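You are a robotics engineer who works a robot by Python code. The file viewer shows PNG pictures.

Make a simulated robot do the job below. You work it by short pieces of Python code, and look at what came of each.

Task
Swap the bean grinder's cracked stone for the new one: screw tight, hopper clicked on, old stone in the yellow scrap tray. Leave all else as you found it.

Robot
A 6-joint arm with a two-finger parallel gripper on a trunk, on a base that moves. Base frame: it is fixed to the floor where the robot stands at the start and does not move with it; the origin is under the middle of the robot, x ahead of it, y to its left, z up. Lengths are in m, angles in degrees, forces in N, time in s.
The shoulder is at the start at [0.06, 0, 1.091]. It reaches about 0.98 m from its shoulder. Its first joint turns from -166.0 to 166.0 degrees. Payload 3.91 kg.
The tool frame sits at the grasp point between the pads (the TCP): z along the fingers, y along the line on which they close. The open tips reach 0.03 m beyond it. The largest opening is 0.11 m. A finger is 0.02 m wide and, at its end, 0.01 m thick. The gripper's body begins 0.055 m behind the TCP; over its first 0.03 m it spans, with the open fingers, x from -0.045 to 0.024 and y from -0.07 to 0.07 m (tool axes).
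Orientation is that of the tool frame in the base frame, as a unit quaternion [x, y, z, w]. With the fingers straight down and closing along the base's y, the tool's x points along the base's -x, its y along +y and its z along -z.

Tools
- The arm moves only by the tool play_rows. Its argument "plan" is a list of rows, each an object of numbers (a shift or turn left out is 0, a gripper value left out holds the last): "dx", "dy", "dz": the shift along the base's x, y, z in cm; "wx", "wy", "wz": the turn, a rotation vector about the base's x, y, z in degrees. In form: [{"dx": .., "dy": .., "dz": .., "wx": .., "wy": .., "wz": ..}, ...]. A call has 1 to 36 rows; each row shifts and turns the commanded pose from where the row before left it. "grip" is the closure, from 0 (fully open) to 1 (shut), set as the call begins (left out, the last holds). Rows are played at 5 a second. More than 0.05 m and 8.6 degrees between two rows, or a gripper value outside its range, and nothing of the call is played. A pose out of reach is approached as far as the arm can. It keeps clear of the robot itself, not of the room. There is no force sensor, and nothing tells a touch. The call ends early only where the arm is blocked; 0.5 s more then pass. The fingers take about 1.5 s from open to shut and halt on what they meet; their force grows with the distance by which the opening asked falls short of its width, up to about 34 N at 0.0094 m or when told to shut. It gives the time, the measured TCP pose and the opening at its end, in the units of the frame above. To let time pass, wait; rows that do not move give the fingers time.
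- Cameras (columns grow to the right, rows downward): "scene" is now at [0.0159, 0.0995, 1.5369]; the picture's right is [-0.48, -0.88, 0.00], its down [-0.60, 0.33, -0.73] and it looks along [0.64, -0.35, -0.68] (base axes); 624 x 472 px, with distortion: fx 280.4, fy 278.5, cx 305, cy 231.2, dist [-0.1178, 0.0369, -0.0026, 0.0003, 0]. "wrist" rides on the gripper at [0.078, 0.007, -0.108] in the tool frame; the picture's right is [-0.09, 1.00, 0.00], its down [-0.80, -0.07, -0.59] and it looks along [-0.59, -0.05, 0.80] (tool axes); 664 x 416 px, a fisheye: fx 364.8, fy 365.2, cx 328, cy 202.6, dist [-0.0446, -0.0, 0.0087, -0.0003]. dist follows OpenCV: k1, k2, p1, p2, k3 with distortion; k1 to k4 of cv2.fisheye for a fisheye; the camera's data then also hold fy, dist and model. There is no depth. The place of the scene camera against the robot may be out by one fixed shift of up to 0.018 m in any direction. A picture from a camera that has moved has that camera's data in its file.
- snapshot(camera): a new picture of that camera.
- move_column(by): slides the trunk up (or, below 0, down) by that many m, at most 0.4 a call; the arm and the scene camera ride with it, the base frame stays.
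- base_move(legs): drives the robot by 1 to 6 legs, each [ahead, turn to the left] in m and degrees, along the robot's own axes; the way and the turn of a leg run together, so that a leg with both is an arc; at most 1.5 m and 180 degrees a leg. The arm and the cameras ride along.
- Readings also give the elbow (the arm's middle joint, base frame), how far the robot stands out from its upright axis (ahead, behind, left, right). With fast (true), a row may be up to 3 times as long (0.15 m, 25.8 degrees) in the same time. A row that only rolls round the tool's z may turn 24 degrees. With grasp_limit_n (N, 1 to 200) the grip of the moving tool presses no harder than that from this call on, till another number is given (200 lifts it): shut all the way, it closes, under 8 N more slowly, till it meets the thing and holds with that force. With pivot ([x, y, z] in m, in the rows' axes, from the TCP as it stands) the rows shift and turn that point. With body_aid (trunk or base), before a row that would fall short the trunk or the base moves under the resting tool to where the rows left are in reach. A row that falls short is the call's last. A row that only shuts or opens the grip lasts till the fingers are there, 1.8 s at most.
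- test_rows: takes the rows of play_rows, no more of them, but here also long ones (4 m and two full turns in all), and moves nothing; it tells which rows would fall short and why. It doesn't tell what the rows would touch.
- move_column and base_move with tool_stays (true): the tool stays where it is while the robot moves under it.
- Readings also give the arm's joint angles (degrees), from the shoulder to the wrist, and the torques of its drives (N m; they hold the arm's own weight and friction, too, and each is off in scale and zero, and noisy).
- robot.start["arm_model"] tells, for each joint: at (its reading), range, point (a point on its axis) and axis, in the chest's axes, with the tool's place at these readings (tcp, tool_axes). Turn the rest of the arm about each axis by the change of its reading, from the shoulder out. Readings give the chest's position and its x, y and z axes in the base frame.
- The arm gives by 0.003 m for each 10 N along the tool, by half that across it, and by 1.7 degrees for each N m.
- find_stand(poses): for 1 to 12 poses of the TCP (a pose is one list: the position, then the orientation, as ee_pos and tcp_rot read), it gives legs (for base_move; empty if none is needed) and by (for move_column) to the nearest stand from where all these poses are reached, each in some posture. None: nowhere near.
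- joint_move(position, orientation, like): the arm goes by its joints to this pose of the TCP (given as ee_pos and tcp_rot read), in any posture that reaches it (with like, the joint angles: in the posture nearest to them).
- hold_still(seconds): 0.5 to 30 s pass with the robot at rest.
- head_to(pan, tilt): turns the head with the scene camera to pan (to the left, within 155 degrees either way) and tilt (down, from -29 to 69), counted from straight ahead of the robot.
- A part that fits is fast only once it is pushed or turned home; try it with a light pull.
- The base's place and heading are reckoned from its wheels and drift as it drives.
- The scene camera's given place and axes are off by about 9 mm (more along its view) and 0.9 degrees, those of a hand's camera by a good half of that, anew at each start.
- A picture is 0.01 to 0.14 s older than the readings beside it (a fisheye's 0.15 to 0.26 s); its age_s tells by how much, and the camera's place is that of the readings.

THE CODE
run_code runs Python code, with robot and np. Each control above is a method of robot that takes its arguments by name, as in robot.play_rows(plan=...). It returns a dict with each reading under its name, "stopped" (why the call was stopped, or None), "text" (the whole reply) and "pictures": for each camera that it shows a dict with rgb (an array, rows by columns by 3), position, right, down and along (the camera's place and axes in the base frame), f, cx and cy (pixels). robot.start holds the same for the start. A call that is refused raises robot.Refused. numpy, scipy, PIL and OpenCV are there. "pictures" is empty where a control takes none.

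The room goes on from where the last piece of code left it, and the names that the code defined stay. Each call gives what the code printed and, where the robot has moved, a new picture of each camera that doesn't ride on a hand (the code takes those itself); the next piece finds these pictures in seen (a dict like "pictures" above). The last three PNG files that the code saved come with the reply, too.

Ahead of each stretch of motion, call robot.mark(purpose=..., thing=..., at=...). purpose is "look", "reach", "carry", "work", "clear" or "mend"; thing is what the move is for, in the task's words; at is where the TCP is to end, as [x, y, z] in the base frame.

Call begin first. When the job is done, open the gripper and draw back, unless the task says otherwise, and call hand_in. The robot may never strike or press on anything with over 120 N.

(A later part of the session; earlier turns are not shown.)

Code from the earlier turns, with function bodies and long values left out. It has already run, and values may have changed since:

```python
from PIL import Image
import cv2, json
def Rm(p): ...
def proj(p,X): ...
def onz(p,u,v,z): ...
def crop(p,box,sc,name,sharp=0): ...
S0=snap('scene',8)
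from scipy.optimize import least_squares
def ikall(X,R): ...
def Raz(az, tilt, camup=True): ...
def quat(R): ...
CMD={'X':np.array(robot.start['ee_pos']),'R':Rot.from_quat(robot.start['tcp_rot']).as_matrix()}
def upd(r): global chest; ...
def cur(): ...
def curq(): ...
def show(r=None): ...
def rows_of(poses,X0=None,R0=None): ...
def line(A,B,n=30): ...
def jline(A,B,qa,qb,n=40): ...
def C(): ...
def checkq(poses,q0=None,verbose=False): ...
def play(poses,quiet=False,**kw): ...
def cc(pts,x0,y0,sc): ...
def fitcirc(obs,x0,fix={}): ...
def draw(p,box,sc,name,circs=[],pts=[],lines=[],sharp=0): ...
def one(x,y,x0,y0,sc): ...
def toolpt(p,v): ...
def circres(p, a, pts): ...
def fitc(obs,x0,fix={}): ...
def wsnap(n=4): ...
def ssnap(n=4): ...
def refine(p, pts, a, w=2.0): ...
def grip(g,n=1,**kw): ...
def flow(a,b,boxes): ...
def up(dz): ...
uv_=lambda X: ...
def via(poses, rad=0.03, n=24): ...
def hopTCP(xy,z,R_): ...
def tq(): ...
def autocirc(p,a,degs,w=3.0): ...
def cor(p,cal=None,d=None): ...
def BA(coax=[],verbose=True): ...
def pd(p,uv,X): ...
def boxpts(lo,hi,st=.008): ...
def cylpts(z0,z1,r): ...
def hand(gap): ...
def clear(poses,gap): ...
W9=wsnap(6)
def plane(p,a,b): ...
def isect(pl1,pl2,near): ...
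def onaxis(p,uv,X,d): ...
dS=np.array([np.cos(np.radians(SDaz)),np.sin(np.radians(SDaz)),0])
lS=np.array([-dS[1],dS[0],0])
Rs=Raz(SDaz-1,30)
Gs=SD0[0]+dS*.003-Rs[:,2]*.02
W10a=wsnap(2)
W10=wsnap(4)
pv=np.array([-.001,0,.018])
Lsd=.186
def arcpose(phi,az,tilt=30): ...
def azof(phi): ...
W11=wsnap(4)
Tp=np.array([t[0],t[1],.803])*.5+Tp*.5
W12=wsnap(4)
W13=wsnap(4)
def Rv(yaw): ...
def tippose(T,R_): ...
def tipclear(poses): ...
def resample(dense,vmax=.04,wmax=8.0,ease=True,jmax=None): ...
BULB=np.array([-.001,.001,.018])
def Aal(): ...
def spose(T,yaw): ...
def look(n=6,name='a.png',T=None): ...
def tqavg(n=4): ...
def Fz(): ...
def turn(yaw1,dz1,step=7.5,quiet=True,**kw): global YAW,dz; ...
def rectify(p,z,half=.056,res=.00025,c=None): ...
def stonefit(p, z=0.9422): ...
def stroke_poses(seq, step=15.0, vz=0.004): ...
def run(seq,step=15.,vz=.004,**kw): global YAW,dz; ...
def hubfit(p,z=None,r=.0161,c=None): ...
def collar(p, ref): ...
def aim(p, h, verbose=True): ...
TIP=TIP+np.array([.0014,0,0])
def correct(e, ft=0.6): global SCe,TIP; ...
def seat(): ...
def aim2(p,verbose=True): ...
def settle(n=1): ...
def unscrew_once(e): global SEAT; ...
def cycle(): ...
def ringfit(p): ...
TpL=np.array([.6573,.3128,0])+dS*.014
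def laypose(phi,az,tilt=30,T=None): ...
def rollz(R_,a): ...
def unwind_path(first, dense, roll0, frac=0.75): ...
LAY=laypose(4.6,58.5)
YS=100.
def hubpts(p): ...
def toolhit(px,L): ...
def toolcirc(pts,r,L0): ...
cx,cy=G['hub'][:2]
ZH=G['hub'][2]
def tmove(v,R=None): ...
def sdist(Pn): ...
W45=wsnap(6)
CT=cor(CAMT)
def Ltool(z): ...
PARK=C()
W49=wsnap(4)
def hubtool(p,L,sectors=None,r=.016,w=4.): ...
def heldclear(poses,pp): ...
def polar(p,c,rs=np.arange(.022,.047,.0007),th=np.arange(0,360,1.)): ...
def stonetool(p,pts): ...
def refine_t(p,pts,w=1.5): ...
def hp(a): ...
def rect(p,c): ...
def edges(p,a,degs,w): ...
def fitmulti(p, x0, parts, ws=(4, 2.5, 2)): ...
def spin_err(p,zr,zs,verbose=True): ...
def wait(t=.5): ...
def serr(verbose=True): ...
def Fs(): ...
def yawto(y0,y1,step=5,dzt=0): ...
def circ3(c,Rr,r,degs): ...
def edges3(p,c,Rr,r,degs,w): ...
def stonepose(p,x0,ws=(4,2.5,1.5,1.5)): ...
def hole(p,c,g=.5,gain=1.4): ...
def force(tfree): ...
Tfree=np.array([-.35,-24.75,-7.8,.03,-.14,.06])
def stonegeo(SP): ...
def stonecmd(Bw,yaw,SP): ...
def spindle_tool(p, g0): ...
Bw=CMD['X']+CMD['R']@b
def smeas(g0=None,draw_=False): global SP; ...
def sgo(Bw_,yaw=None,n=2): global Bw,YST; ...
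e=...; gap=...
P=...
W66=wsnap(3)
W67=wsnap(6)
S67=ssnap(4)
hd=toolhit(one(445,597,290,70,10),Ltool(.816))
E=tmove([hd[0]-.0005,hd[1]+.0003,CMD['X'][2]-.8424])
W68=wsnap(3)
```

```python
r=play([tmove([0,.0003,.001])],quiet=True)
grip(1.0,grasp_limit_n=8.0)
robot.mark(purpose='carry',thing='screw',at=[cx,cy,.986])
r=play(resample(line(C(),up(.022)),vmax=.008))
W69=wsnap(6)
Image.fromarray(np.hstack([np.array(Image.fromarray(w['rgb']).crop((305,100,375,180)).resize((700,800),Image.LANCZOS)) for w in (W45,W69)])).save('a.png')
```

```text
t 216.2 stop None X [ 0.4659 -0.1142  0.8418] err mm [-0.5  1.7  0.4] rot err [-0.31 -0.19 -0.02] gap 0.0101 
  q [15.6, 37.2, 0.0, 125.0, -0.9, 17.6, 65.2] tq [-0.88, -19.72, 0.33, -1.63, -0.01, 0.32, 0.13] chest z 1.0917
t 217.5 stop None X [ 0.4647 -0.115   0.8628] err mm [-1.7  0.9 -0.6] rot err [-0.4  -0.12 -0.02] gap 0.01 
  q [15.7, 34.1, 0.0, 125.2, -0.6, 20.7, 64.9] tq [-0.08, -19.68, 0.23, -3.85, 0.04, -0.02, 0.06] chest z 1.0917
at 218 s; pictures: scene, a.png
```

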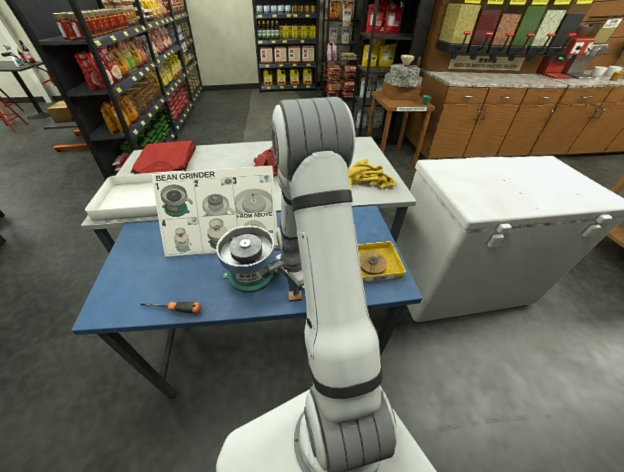

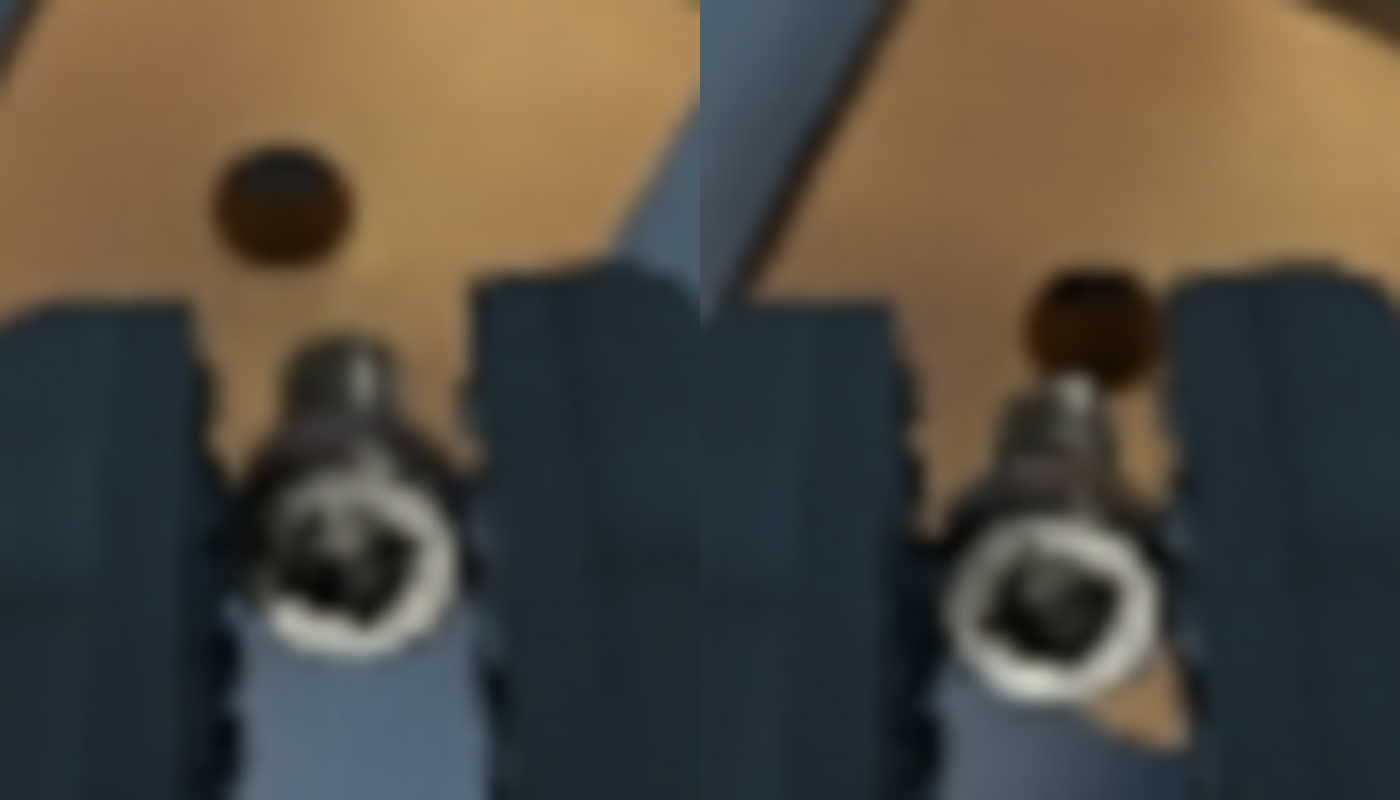

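```python
STIP=toolhit((340.4,141.2),.0405); print(STIP)
E=(np.array([cx,cy-.001,ZH+.010])-Rv(YS)@STIP,Rv(YS))
P=resample(via([C(),(np.array([CMD['X'][0],CMD['X'][1],1.03]),Rv(YS)),(E[0]+[0,0,.02],E[1]),E],[.07,.02]),vmax=.04); checkq(P); clear(P,.012); heldclear(P,np.array([STIP]))
r=play(P+[E])
W70=wsnap(6)
SP2,rms=stonepose(W70,[0,0,Ltool(.9423),0,0]); print(SP2,rms)
draw({**CT,'rgb':W70['rgb']},(300,90,380,180),12,'a.png',circs=[[STIP[0],STIP[1],SP2[2]-.01,.0032]],pts=[STIP,[SP2[0],SP2[1],SP2[2]-.01]])
```

```text
[-0.0012  0.0002  0.0405]
n 11 joint margin 21.8 ik err 0.0 max step [2.9 4.7 6.  0.  5.7 2.9] end [ 2.8 32.7 95.7 -0.  51.6 77.2]
{'table': (0.0472, 'fing', 0), 'grinder': (0.0261, 'palm', 0), 'hopper': (0.0589, 'palm', 0), 'card': (0.159, 'palm', 10), 'spout': (0.0434, 'palm', 0)}
held {'table': (0.0367, 0), 'grinder': (0.0164, 10), 'hopper': (0.0959, 0), 'card': (0.1795, 10), 'spout': (0.0716, 7)}
t 220.1 stop None X [ 0.6208 -0.0252  1.003 ] err mm [-0.4  2.1  0.1] rot err [-0.   -0.   -0.02] gap 0.01 
  q [2.6, 32.7, 0.0, 95.5, 0.0, 51.8, 77.4] tq [-0.4, -23.74, 0.33, -6.75, 0.11, -0.2, 0.03] chest z 1.0917
[-0.0004  0.0003  0.0643  0.0036 -0.0102] 0.63
at 220 s; pictures: scene, a.png
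```

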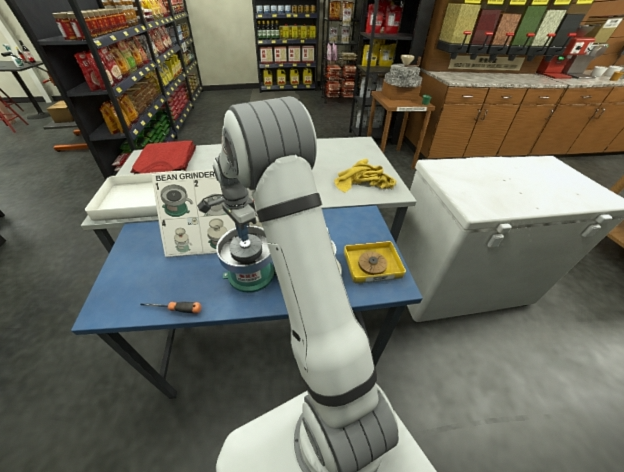

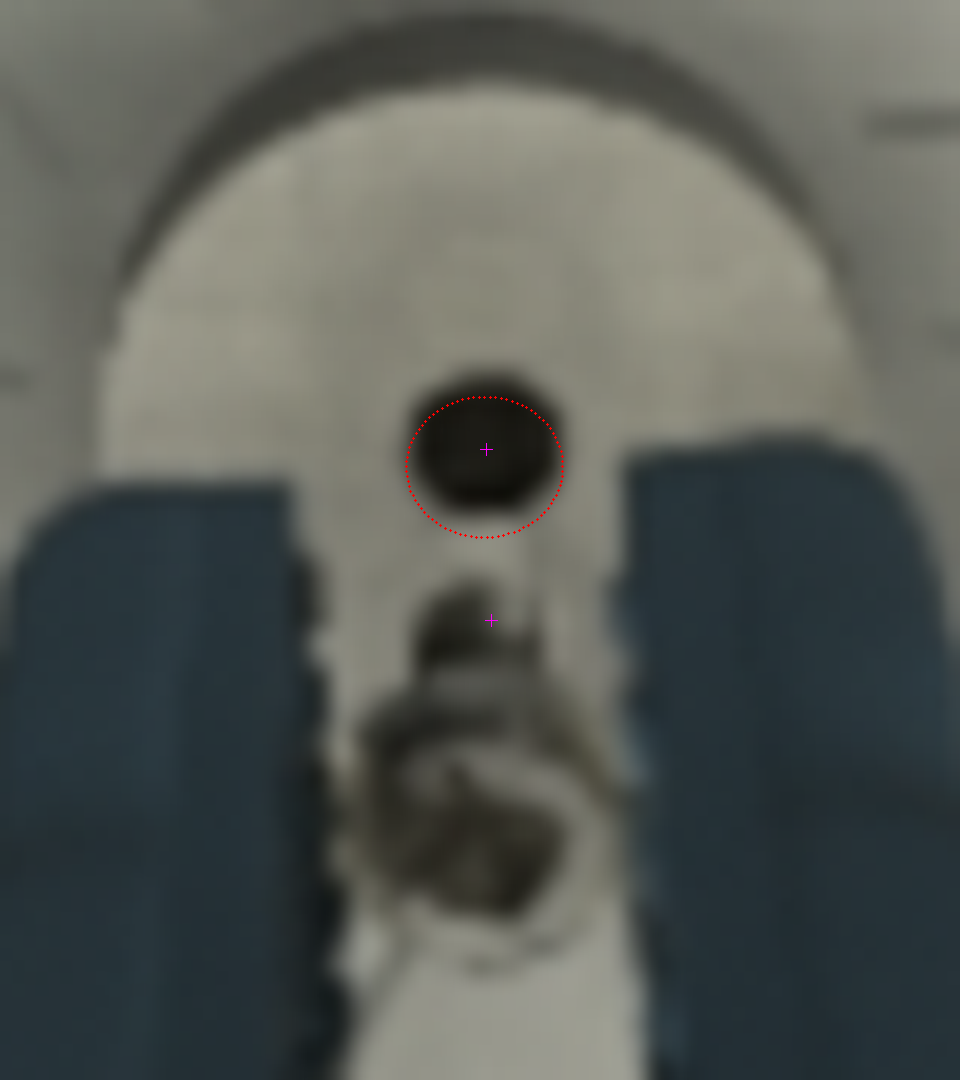

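```python
STIP=toolhit(one(481,633,300,90,12),.0405); hb=toolhit(one(487,442,300,90,12),.0535); print(STIP,hb)
E=tmove(hb-STIP-[0,0,.003]); r=play(resample(line(C(),E),vmax=.004)+[E,E])
def holeview(name='a.png'):
    w=wsnap(6); sp,rms=stonepose(w,[0,0,Ltool(.9423)+.002,0,0]); L=sp[2]-.01; print('stone',np.round(sp[:3]*1000,2),rms,'gap',round((L-STIP[2])*1000,1),'err',np.round((sp[:2]-STIP[:2])*1000,2))
    draw({**CT,'rgb':w['rgb']},(310,105,370,175),15,name,circs=[[STIP[0],STIP[1],L,.0032]],pts=[STIP]); return w,sp
W71,sp=holeview(); T1=tq()
```

```text
[-0.0017 -0.0002  0.0405] [0.0003 0.0004 0.0535]
t 221.6 stop None X [ 0.6204 -0.0248  0.9928] err mm [-1.   0.4 -0.1] rot err [ 0.09 -0.07 -0.02] gap 0.01 
  q [2.5, 33.4, 0.0, 96.3, 0.1, 50.3, 77.5] tq [-0.3, -23.46, 0.36, -7.03, 0.03, -0.06, 0.08] chest z 1.0917
stone [-0.87  0.22 52.24] 1.03 gap 1.7 err [0.87 0.38]
at 222 s; pictures: scene, a.png
```

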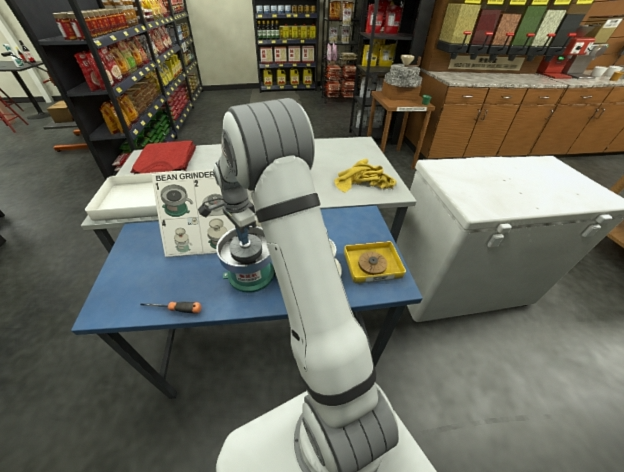

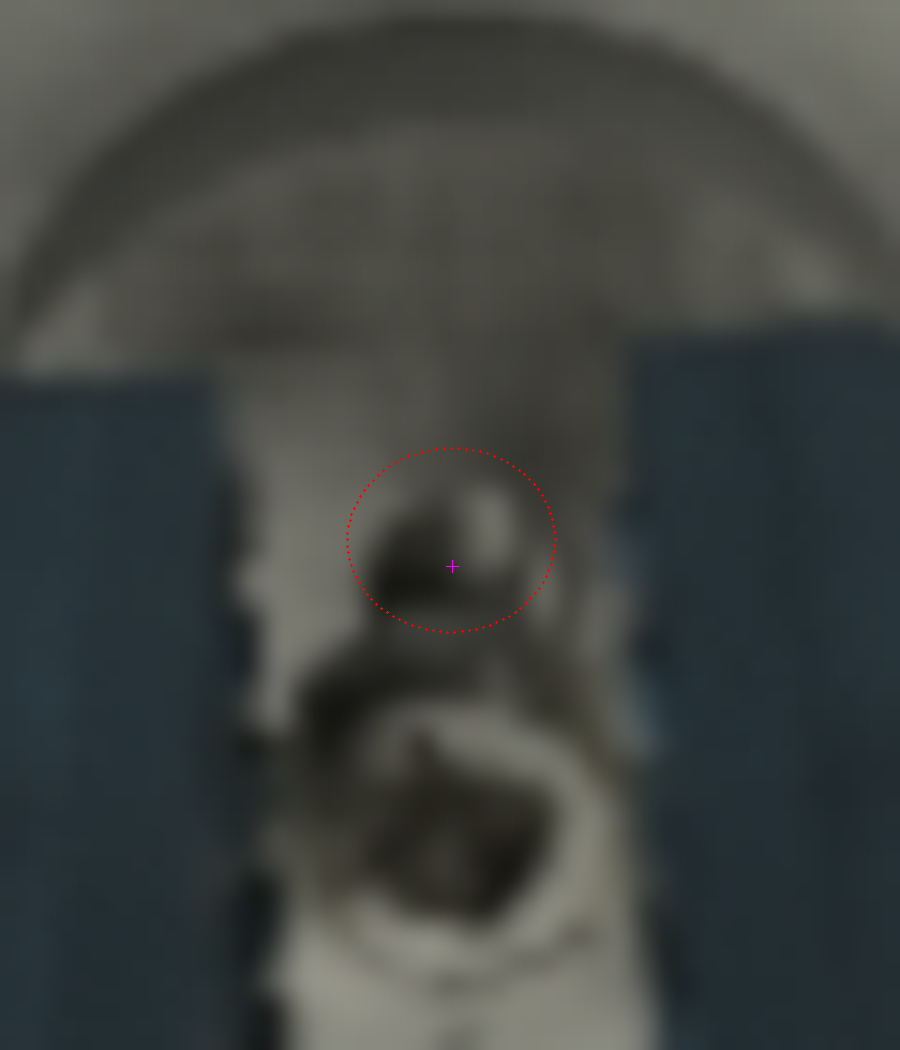

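```python
def stonelevel(p,g0):
    parts=[(0,.0493,np.r_[np.arange(-110,111,5)].astype(float)),(0,.0157,np.arange(-50,51,10).astype(float)),(-.01,.0157,np.arange(-50,51,10).astype(float))]; best=None; I=np.eye(3)
    for dx in (-.002,0,.002):
        x=np.array(g0,float)+[dx,0,0]
        for w in (3,2,1.5):
            E_=[edges3(p,x+[0,0,d],I,r,dg,w) for d,r,dg in parts]
            f=lambda v:np.concatenate([((proj(CT,circ3(v+[0,0,d],I,r,dg))-e)*n).sum(1) for (d,r,dg),(e,n) in zip(parts,E_)])
            s=least_squares(f,x,x_scale=.002,loss='cauchy',f_scale=.3); x=s.x
        if best is None or s.cost<best[0]: best=(s.cost,x,np.median(np.abs(s.fun)))
    return best[1],round(float(best[2]),2)
c70,m=stonelevel(W70,[0,0,.064]); print(c70,m,'hole by pixel',toolhit(one(487,442,300,90,12),c70[2]-.01))
HB=toolhit(one(487,442,300,90,12),c70[2]-.01)-c70
c71,m=stonelevel(W71,[-.002,0,.053]); print(c71,m,'hole',c71+HB,'err',(c71+HB-STIP)*1000)
draw({**CT,'rgb':W71['rgb']},(220,10,460,230),5,'a.png',circs=[[*c71,.0493],[*c71,.0157],[*(c71+HB),.0157],[*(c71+HB),.0032]],pts=[STIP])
```

```text
[-0.0003  0.0003  0.0645] 0.21 hole by pixel [-0.0001  0.0004  0.0545]
[-0.0028  0.0003  0.0503] 0.2 hole [-0.0026  0.0004  0.0403] err [-0.8301  0.5224 -0.2215]
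at 222 s; pictures: a.png
```

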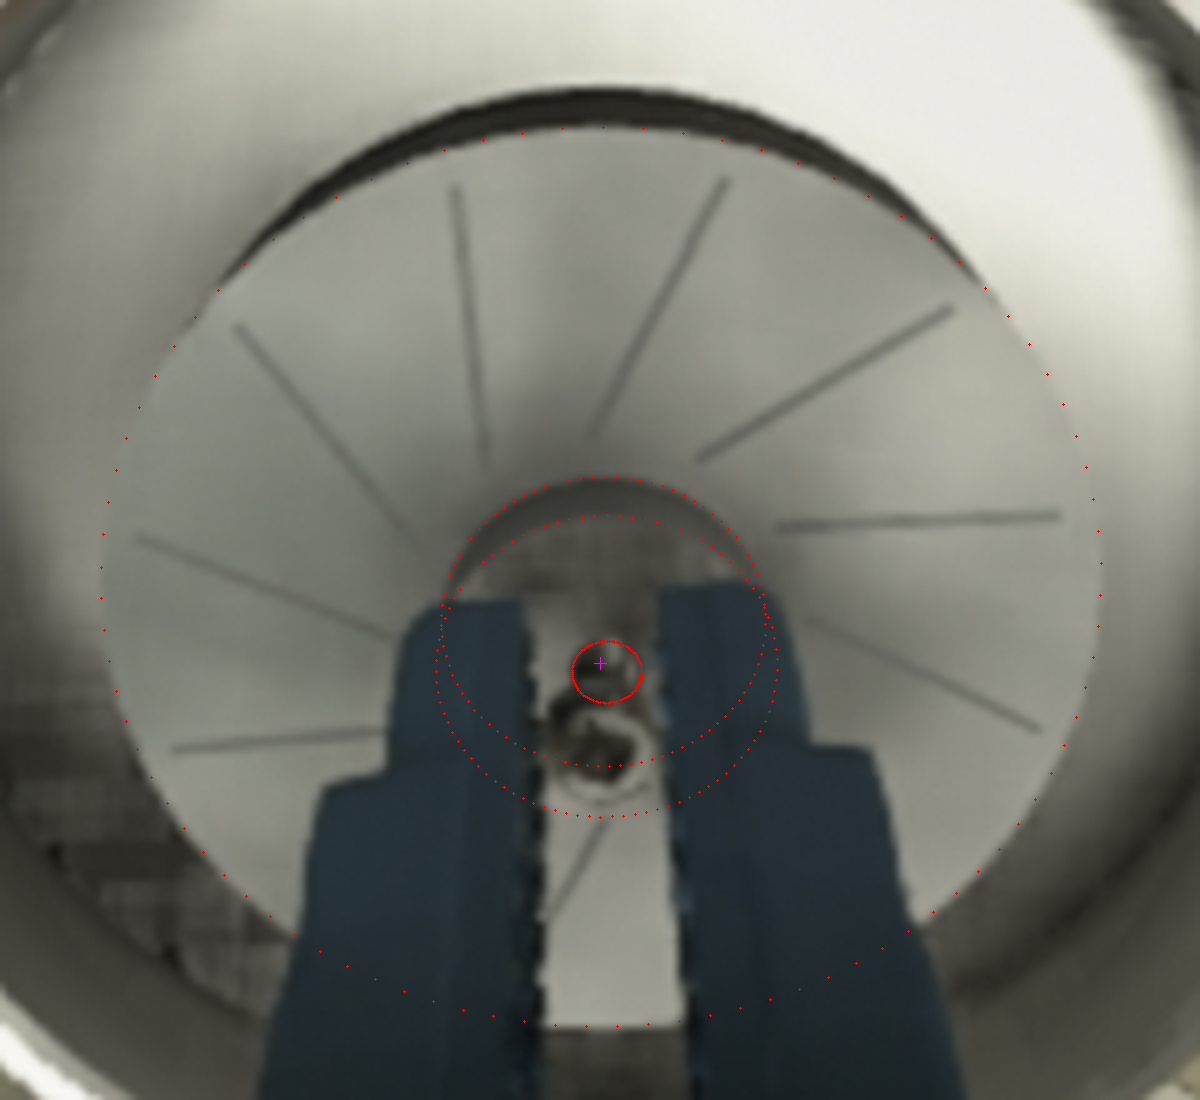

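```python
import inspect
w=wsnap(4); crop(w,(270,130,390,220),8,'a.png'); Image.fromarray(w['rgb']).save('b.png')
print(CMD, cur(), tq(), HB, STIP)
```

```text
{'X': array([ 0.6214, -0.0252,  0.9929]), 'R': array([[-0.1736,  0.9848, -0.    ],
       [ 0.9848,  0.1736,  0.    ],
       [ 0.    ,  0.    , -1.    ]])} (array([ 0.6204, -0.0248,  0.9928]), array([[-0.1733,  0.9849,  0.0013],
       [ 0.9849,  0.1733,  0.0015],
       [ 0.0013,  0.0015, -1.    ]])) [ -0.3  -23.46  -7.03   0.03  -0.06   0.08] [ 0.0002  0.0001 -0.01  ] [-0.0017 -0.0002  0.0405]
at 222 s; pictures: a.png, b.png
```

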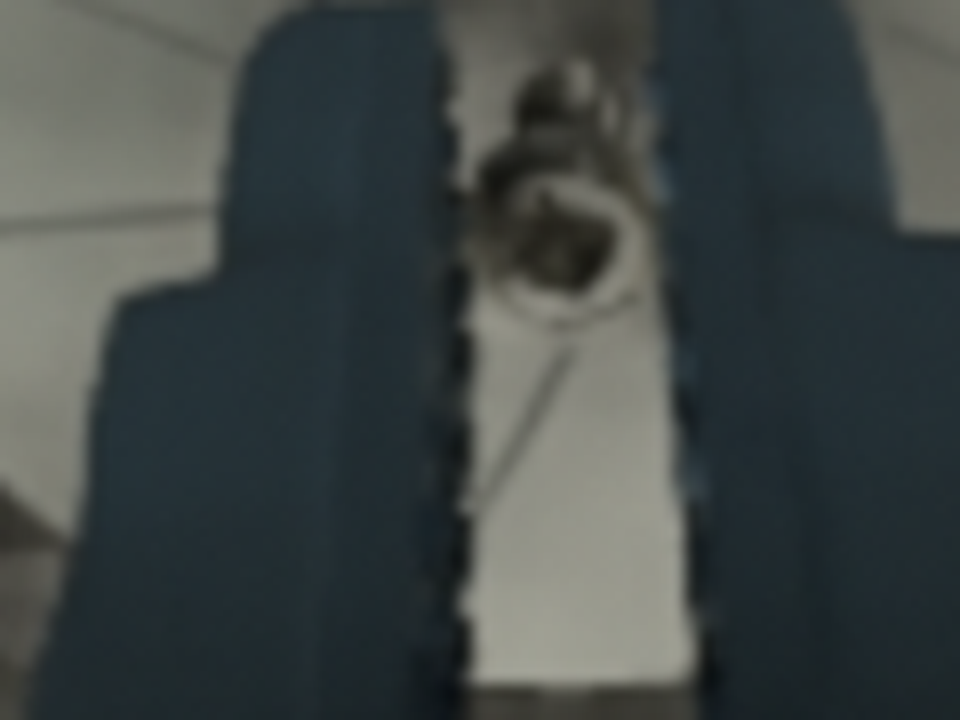

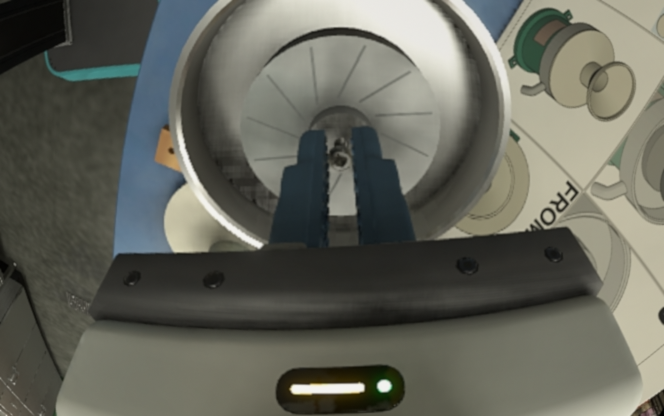

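```python
robot.mark(purpose='carry',thing='screw',at=[0.621,-0.026,0.986])
A_=tmove([-.0006,.0003,0]); B_=(A_[0]+[0,0,-.002],A_[1]); C_=(A_[0]+[0,0,-.004],A_[1])
play([A_,B_,C_,C_,C_]); print(force(T1), tq()-T1)
W72=wsnap(4); crop(W72,(300,120,380,180),12,'a.png')
g,_=stonelevel(W72,[-.002,0,Ltool(.9423)]); print(g,_)
```

```text
t 222.7 stop None X [ 0.6208 -0.0251  0.9893] err mm [-1.   0.6  0.4] rot err [ 0.16  0.01 -0.02] gap 0.01 
  q [2.5, 33.8, 0.0, 96.1, 0.1, 50.0, 77.5] tq [-0.35, -23.57, 0.37, -6.8, 0.02, -0.18, 0.09] chest z 1.0917
[-0.3  0.   0.4] [-0.05 -0.11  0.23 -0.01 -0.12  0.01]
[-0.0021 -0.0011  0.0466] 0.17
at 223 s; pictures: scene, a.png
```

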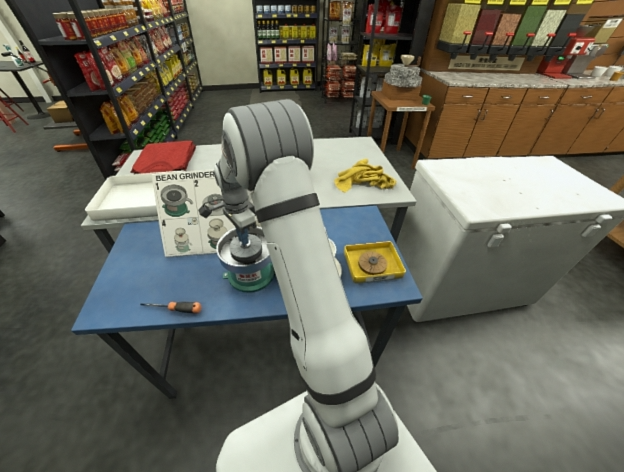

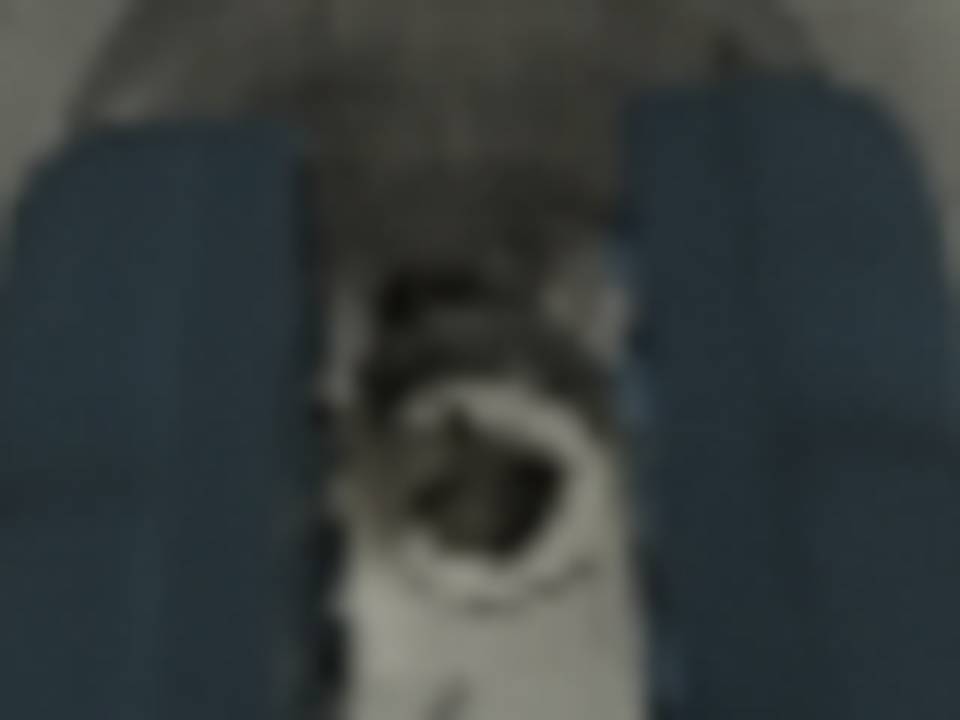

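```python
flow(w,W72,{'head':(332,152,348,168)})
A_=tmove([0,-.0004,0]); B_=(A_[0]+[0,0,-.002],A_[1]); C_=(A_[0]+[0,0,-.004],A_[1])
play([B_,C_,C_,C_]); print(force(T1), tq()-T1)
W73=wsnap(4); crop(W73,(300,120,380,180),12,'a.png')
g,_=stonelevel(W73,[-.002,0,Ltool(.9423)]); print(g,_)
flow(w,W73,{'head':(332,152,348,168)})
```

```text
head [-0.05  0.01] 0.978
t 223.6 stop None X [ 0.6217 -0.0244  0.9843] err mm [ 0.3  1.4 -0.6] rot err [ 0.09 -0.07 -0.02] gap 0.01 
  q [2.5, 34.0, 0.0, 96.5, 0.1, 49.3, 77.4] tq [0.04, -23.29, 0.23, -5.31, -0.13, 0.47, 0.1] chest z 1.0917
[2.4 0.7 0.6] [ 0.34  0.17  1.72 -0.16  0.53  0.02]
[-0.0021 -0.0007  0.0427] 0.21
head [0.3  0.69] 0.922
at 224 s; pictures: scene, a.png
```

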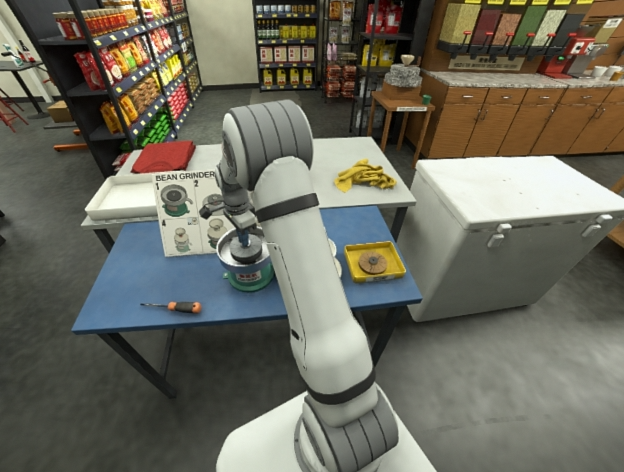

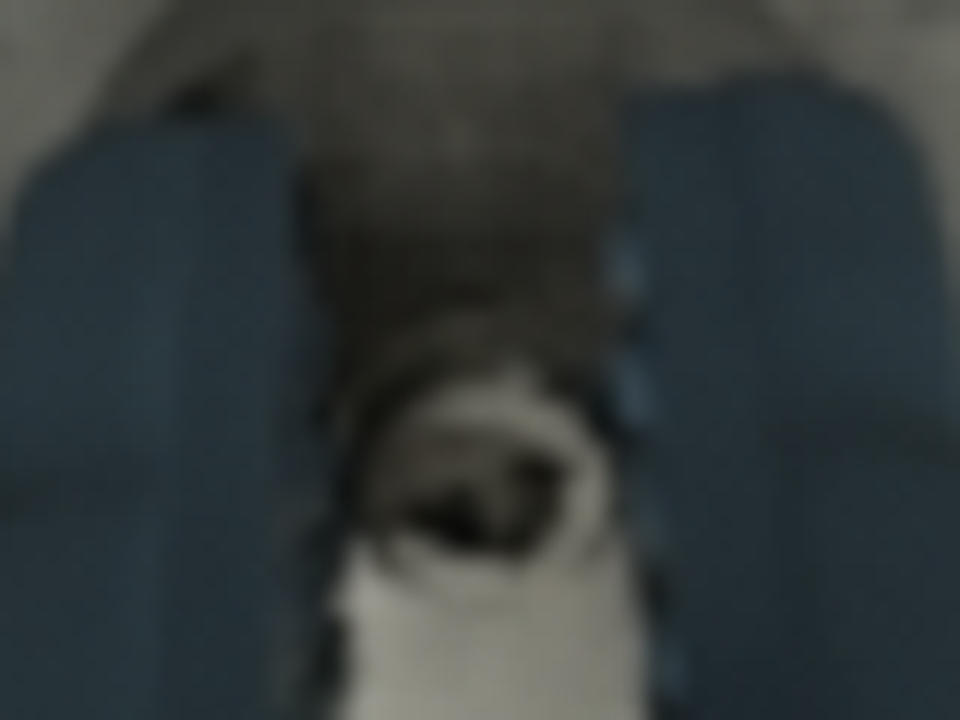

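```python
robot.mark(purpose='work',thing='screw',at=[0.621,-0.026,0.985])
off=np.array([-.0019,-.0004,0]); X0,R0=C(); ax=X0+R0@off
P=[(ax-Rv(y)@off+[0,0,-.0002*k/10],Rv(y)) for k,y in enumerate(np.linspace(92,20,10),1)]
checkq(P)
play(P+[P[-1]]*2); print(force(T1), tq()-T1)
W74=wsnap(4); crop(W74,(300,120,380,180),12,'a.png')
g,_=stonelevel(W74,[-.002,0,Ltool(.9423)]); print(g,_)
flow(W73,W74,{'head':(332,152,348,168)})
```

```text
n 10 joint margin 14.8 ik err 0.0 max step [0.  0.  0.1 0.  0.  8. ] end [  2.8  34.3  96.1  -0.   49.6 157.2]
t 226.1 stop None X [ 0.6246 -0.0271  0.9853] err mm [1.3 0.4 0.6] rot err [ 0.04 -0.23 -0.3 ] gap 0.01 
  q [2.7, 34.3, 0.0, 95.9, 0.2, 49.5, 157.5] tq [-0.78, -24.01, 0.44, -4.97, 0.08, 1.18, 0.1] chest z 1.091
[ 5.1 -0.7 -1.8] [-0.48 -0.55  2.06  0.05  1.24  0.02]
[-0.0024 -0.0003  0.0425] 0.19
head fail
at 226 s; pictures: scene, a.png
```

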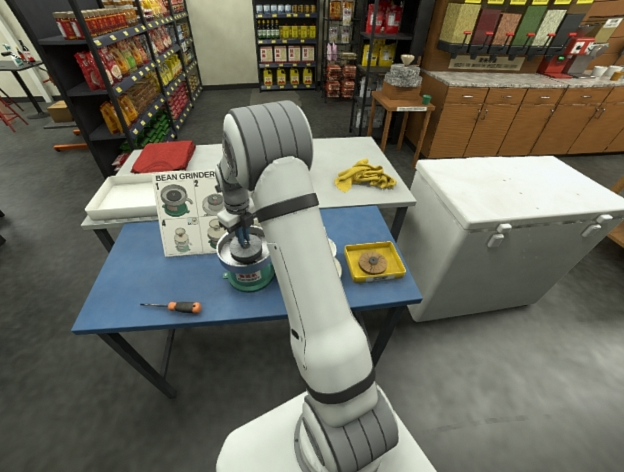

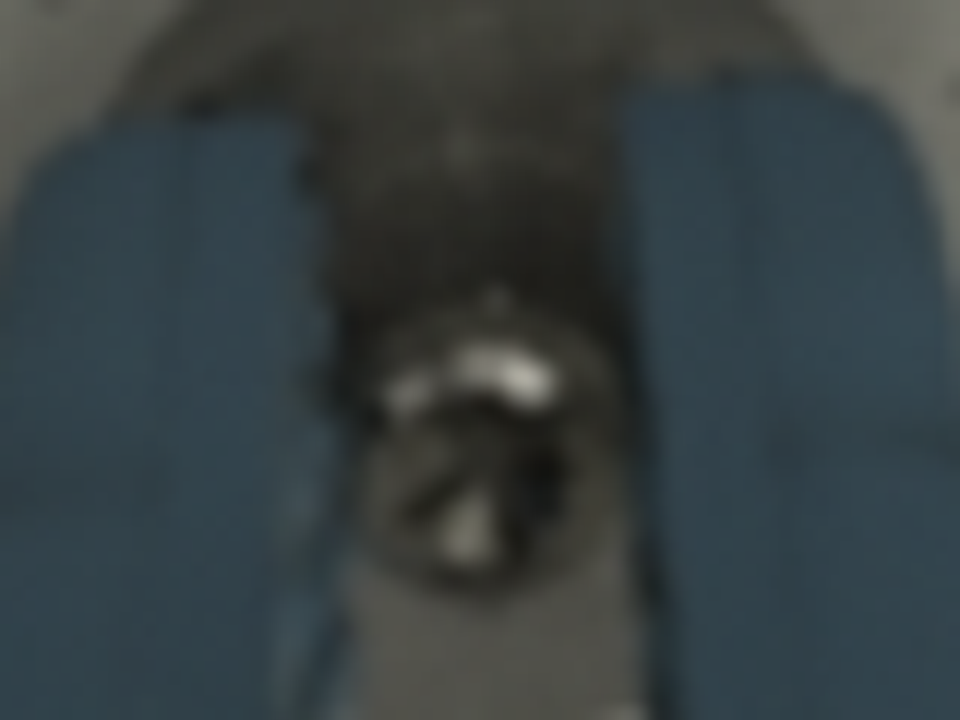

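```python
robot.mark(purpose='clear',thing='screw',at=list(C()[0]))
grip(.78,n=1,grasp_limit_n=200); wait(.5)
W75=wsnap(4); crop(W75,(280,100,400,190),8,'a.png')
S75=ssnap(4)
print(dS,lS,LAY,pv,Lsd,Tp,TpL,TIP,BULB,Gs,Rs)
crop(S75,(130,290,210,325),12,'t1.png');crop(S0,(130,290,210,325),12,'t2.png')
Image.fromarray(np.vstack([np.array(Image.open('t1.png')),np.array(Image.open('t2.png'))])).save('b.png')
import os; os.remove('t1.png');os.remove('t2.png')
print(S0['position'],S75['position'],S0['along'],S75['along'])
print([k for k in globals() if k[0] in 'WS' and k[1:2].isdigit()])
```

```text
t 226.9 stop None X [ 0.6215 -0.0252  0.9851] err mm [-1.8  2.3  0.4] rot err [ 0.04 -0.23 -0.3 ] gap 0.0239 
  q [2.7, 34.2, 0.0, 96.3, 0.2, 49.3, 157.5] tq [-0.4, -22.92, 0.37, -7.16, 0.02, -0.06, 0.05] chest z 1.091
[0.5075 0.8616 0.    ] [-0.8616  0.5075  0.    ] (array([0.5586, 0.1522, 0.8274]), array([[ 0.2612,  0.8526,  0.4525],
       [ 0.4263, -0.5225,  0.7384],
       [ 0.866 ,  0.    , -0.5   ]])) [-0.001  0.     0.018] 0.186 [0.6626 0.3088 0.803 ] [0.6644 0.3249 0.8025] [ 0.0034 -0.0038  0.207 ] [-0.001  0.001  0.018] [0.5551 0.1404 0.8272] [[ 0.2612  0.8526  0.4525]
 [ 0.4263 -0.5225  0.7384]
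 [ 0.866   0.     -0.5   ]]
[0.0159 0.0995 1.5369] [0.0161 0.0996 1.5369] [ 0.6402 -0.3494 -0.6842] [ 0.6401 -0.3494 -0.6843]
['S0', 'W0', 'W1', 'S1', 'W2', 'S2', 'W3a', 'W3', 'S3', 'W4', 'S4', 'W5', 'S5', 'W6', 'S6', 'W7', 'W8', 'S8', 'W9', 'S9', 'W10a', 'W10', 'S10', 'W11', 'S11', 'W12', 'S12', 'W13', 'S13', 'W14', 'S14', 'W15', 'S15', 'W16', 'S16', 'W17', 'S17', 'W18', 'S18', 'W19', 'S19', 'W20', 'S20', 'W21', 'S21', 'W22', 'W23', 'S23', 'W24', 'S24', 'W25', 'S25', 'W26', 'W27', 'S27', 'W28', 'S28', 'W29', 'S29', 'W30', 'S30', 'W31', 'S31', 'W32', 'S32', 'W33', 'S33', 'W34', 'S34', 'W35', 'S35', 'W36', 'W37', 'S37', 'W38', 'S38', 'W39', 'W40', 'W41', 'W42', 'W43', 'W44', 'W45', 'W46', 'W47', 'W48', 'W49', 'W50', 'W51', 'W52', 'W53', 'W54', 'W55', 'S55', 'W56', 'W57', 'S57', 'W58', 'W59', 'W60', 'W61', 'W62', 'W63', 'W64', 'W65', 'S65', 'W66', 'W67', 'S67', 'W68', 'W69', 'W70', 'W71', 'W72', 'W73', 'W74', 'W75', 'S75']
at 227 s; pictures: scene, a.png, b.png
```

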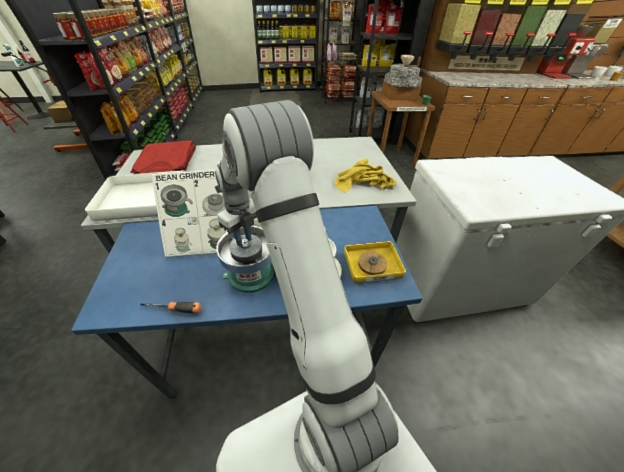

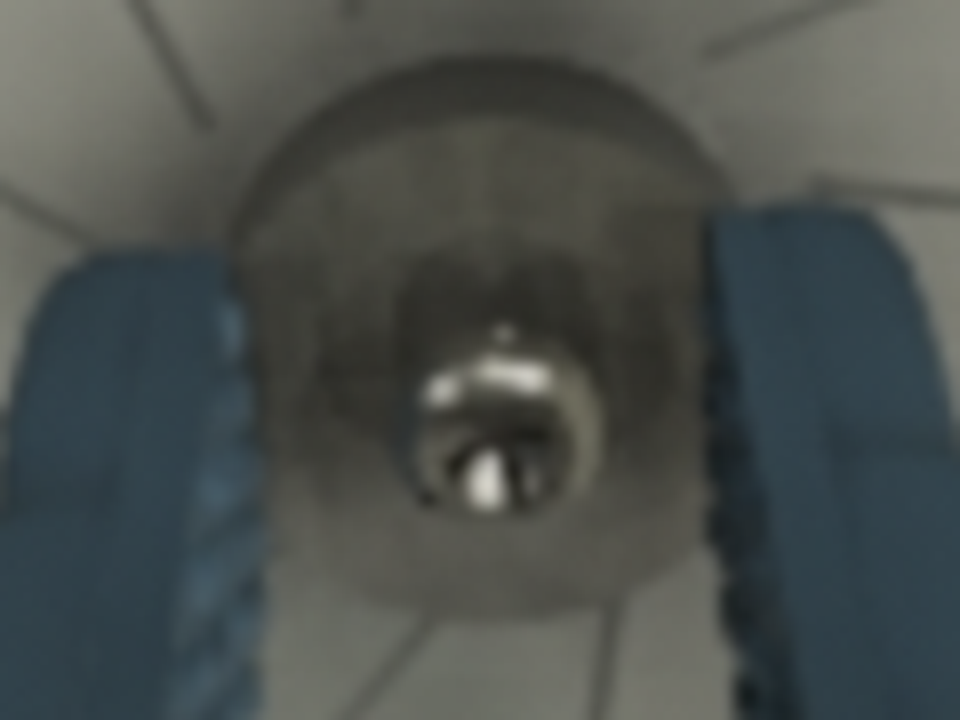

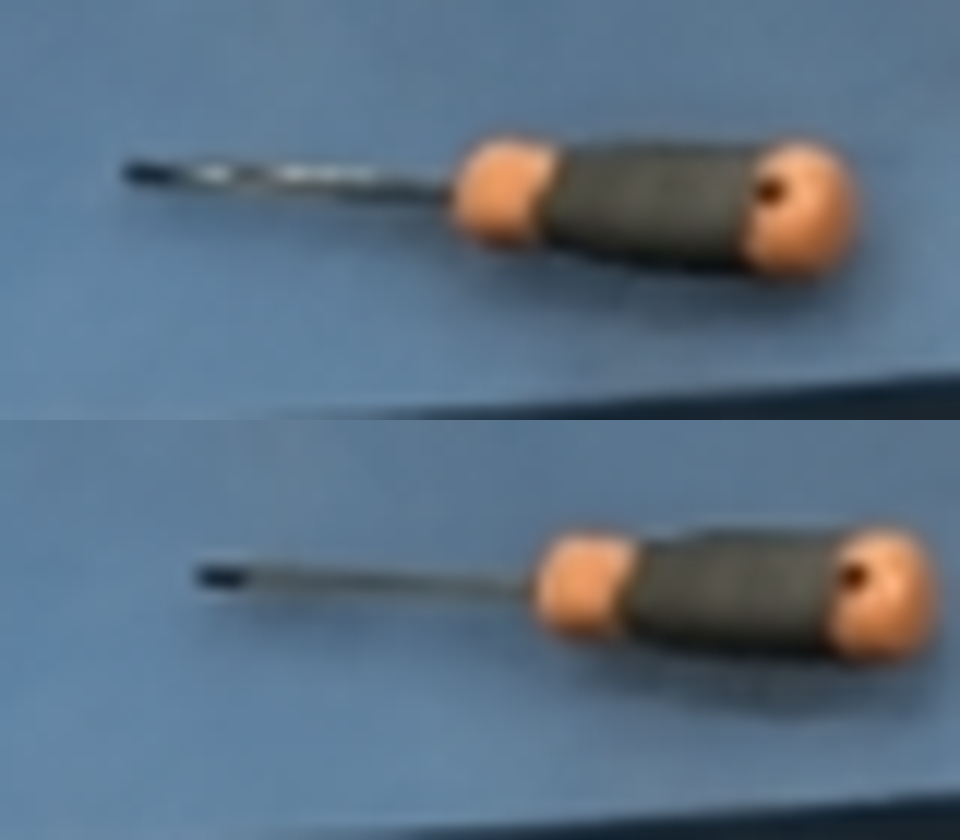

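```python
def fl(a,b,box,init):
    x0,y0,x1,y1=box; A_=cv2.cvtColor(a['rgb'],cv2.COLOR_RGB2GRAY).astype(np.float32);B_=cv2.cvtColor(b['rgb'],cv2.COLOR_RGB2GRAY).astype(np.float32)
    m=np.array([[1,0,x0+init[0]],[0,1,y0+init[1]]],np.float32)
    c,m=cv2.findTransformECC(A_[y0:y1,x0:x1],B_,m,cv2.MOTION_TRANSLATION,(3,100,1e-5),None,1); return m[:,2]-[x0,y0],c
B0=np.array([.5626,.1526,.817]);Tp0=np.array([.657,.313,.803])
fb=fl(S0,S75,(192,296,212,315),(-7,2)); ft=fl(S0,S75,(142,298,151,308),(-6,1)); fc=fl(S0,S75,(170,296,187,312),(-7,2)); print(fb,ft,fc)
for P_,f in ((B0,fb),(Tp0,ft)):
    u=proj(cor(S0),P_)[0]; print(u, onz(cor(S75),*(u+f[0]),P_[2]))
for n in ('W4','W5','W6','W7','W8','W9','W37','W38','W39'):
    p=globals()[n]; print(n,p['X'],np.round(p['Rt'][:,2],3))
ims=[np.array(Image.fromarray(globals()[n]['rgb'])) for n in ('W4','W5','W6','W7','W8','W38')]
Image.fromarray(np.vstack([np.hstack(ims[:2]),np.hstack(ims[2:4]),np.hstack(ims[4:])])).save('a.png')
```

```text
(array([-6.9529,  2.8052]), 0.9899862796672588) (array([-6.1035,  1.4891]), 0.9613477625487045) (array([-6.6002,  2.1681]), 0.9819818481359518)
[202.18   304.4263] [0.5624 0.1746 0.817 ]
[146.9816 303.1689] [0.66   0.3319 0.803 ]
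W4 [ 0.6142 -0.0343  1.0032] [ 0.764  0.599 -0.242]
W5 [ 0.5666 -0.2578  0.8876] [ 0.961 -0.136 -0.241]
W6 [ 0.566  -0.2563  0.8562] [ 0.961 -0.135 -0.241]
W7 [ 0.5657 -0.2577  0.8551] [ 0.961 -0.138 -0.241]
W8 [ 0.6128 -0.0372  1.0044] [ 0.435  0.432 -0.79 ]
W9 [0.5558 0.181  0.8775] [ 0.441  0.746 -0.499]
W37 [0.5557 0.1567 0.8361] [ 0.47   0.732 -0.493]
W38 [0.5585 0.1544 0.8269] [ 0.451  0.739 -0.501]
W39 [0.5654 0.1847 0.8746] [ 0.451  0.737 -0.504]
at 227 s; pictures: a.png
```

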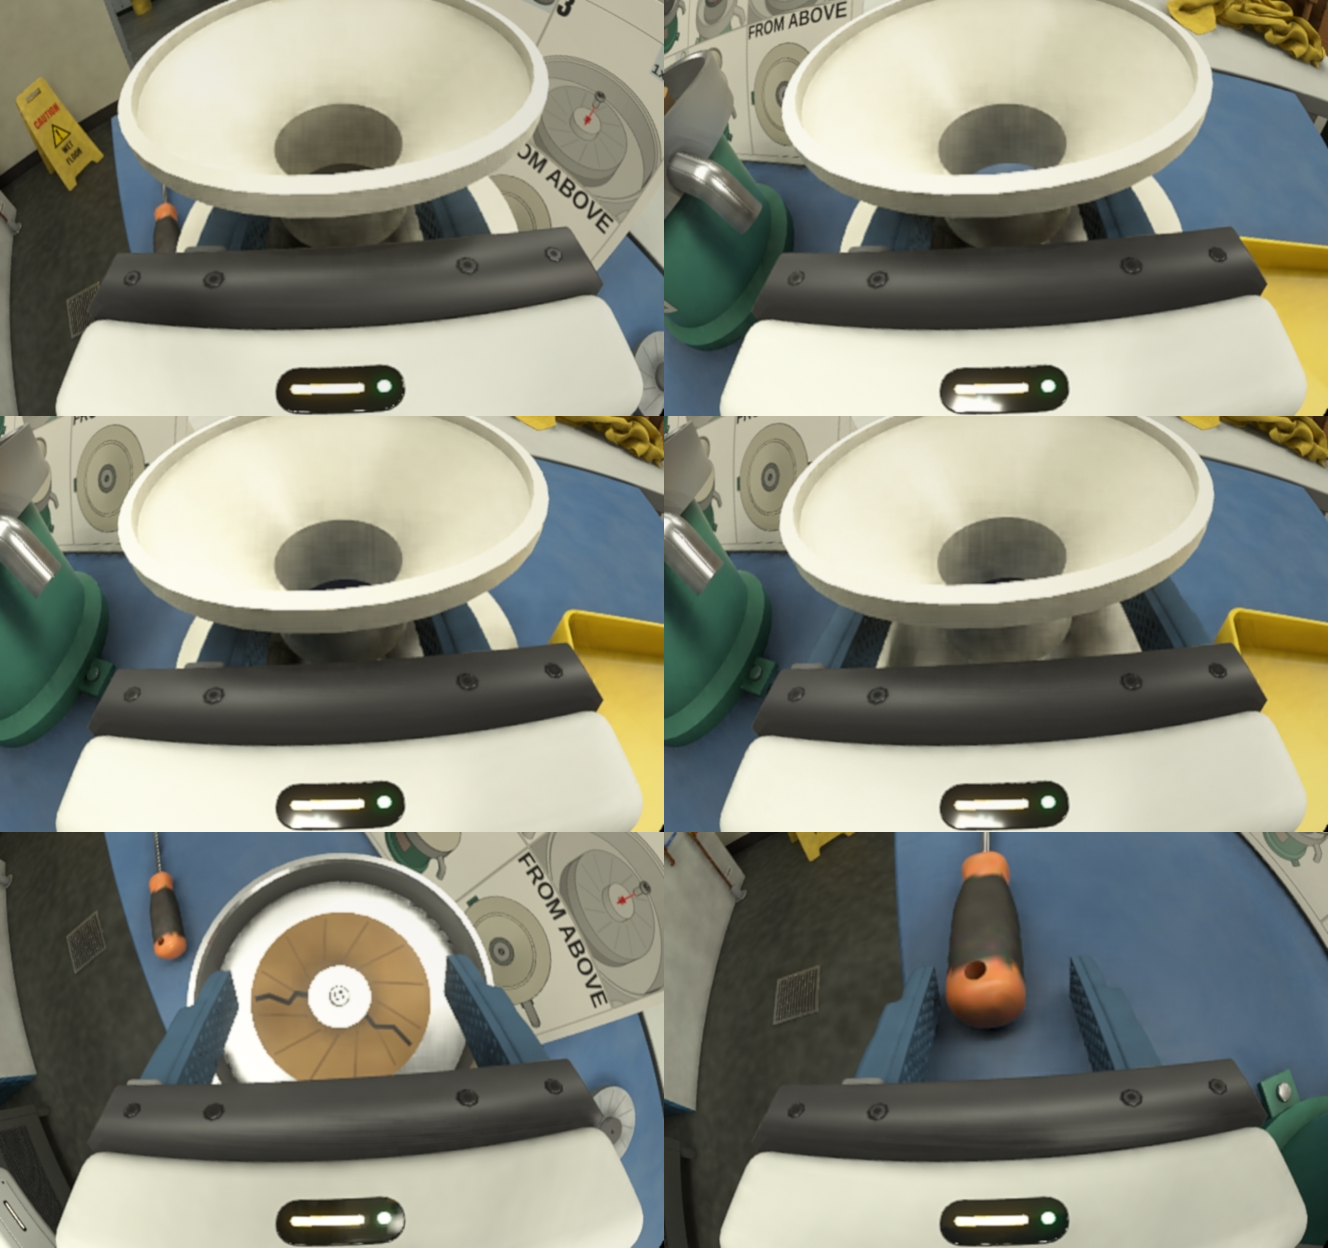

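```python
Gs2=Gs+np.array([-.0002,.022,0])
PRE=(Gs2+dS*.035+lS*.02+[0,0,.05],Rs)
M_=(Gs2+dS*.03+lS*.015+[0,0,.19],Raz(55,42))
dense=via([C(),up(.035),M_,PRE],[.02,.08])
P=resample(dense,jmax=12); Q=checkq(P); clear(P,.065)
for (X,R),q in zip(P,Q): print(np.round(X,3),np.round(q))
print(W9['X'],W10a['X'],W10['X'],W11['X'],W12['X'],W13['X'])
```

```text
n 17 joint margin 14.7 ik err 0.0 max step [ 1.5  6.9  5.5 10.4  6.9 11.5] end [ -7.3  46.3 125.4 124.6  55.    8. ]
{'table': (0.0545, 'fing', 16), 'grinder': (0.0221, 'fing', 0), 'hopper': (0.1425, 'fing', 0), 'card': (0.1497, 'fing', 0), 'spout': (0.0596, 'fing', 0)}
[ 0.623 -0.027  0.998] [  3.  33.  95.  -0.  51. 157.]
[ 0.62  -0.017  1.018] [  2.  31.  96.   2.  51. 155.]
[0.612 0.012 1.019] [  1.  28. 102.   8.  44. 148.]
[0.603 0.041 1.019] [ -1.  25. 107.  16.  38. 139.]
[0.595 0.068 1.019] [ -2.  23. 111.  26.  33. 127.]
[0.589 0.089 1.018] [ -3.  22. 114.  37.  29. 116.]
[0.583 0.108 1.018] [ -4.  22. 117.  47.  27. 104.]
[0.578 0.124 1.018] [ -5.  21. 119.  58.  26.  93.]
[0.574 0.139 1.016] [ -6.  21. 120.  68.  26.  81.]
[0.57  0.152 1.013] [ -7.  22. 122.  78.  27.  70.]
[0.566 0.165 1.007] [ -8.  23. 124.  88.  29.  58.]
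[0.563 0.178 0.997] [ -8.  24. 125.  98.  31.  47.]
[0.559 0.189 0.982] [ -9.  27. 126. 108.  35.  35.]
[0.557 0.198 0.954] [ -9.  32. 127. 116.  41.  24.]
[0.556 0.201 0.916] [ -8.  39. 127. 122.  48.  14.]
[0.556 0.202 0.891] [ -8.  44. 126. 124.  53.  10.]
[0.555 0.203 0.877] [ -7.  46. 125. 125.  55.   8.]
[0.5558 0.181  0.8775] [0.555  0.1416 0.8264] [0.5539 0.1413 0.8281] [0.5383 0.1613 0.863 ] [0.5489 0.1757 0.906 ] [0.549  0.1759 0.9058]
at 227 s; pictures: none, as the robot has not moved
```

```python
robot.mark(purpose='reach',thing='screwdriver',at=list(Gs2))
play(P+[P[-1]]*2,grip=.42)
W76=wsnap(4)
Image.fromarray(np.hstack([W9['rgb'][:260,200:480],W76['rgb'][:260,200:480]])).resize((1120,520),Image.LANCZOS).save('a.png')
def orange(p,box):
    x0,y0,x1,y1=box; g=p['rgb'].astype(float); m=((g[...,0]-g[...,2])/(g.sum(2)+30)>.18).astype(np.uint8); mm=np.zeros_like(m); mm[y0:y1,x0:x1]=m[y0:y1,x0:x1]
    n,l,st,ce=cv2.connectedComponentsWithStats(mm); return [(st[i].tolist(),np.round(ce[i],1)) for i in range(1,n) if st[i][4]>60]
print(orange(W9,(280,0,440,250)));print(orange(W76,(280,0,440,250)))
```

```text
t 231.4 stop None X [0.5547 0.2037 0.8762] err mm [-0.7  1.  -1. ] rot err [-0.07  0.2  -0.15] gap 0.0637 
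  q [-7.5, 46.2, 0.0, 125.6, 125.0, 55.0, 7.8] tq [-0.47, -22.57, 0.39, -2.28, 0.04, 0.88, 0.12] chest z 1.091
[([354, 127, 42, 36, 1229], array([374.9, 144.7]))]
[([357, 123, 43, 35, 1253], array([378.3, 140.4]))]
at 231 s; pictures: scene, a.png
```

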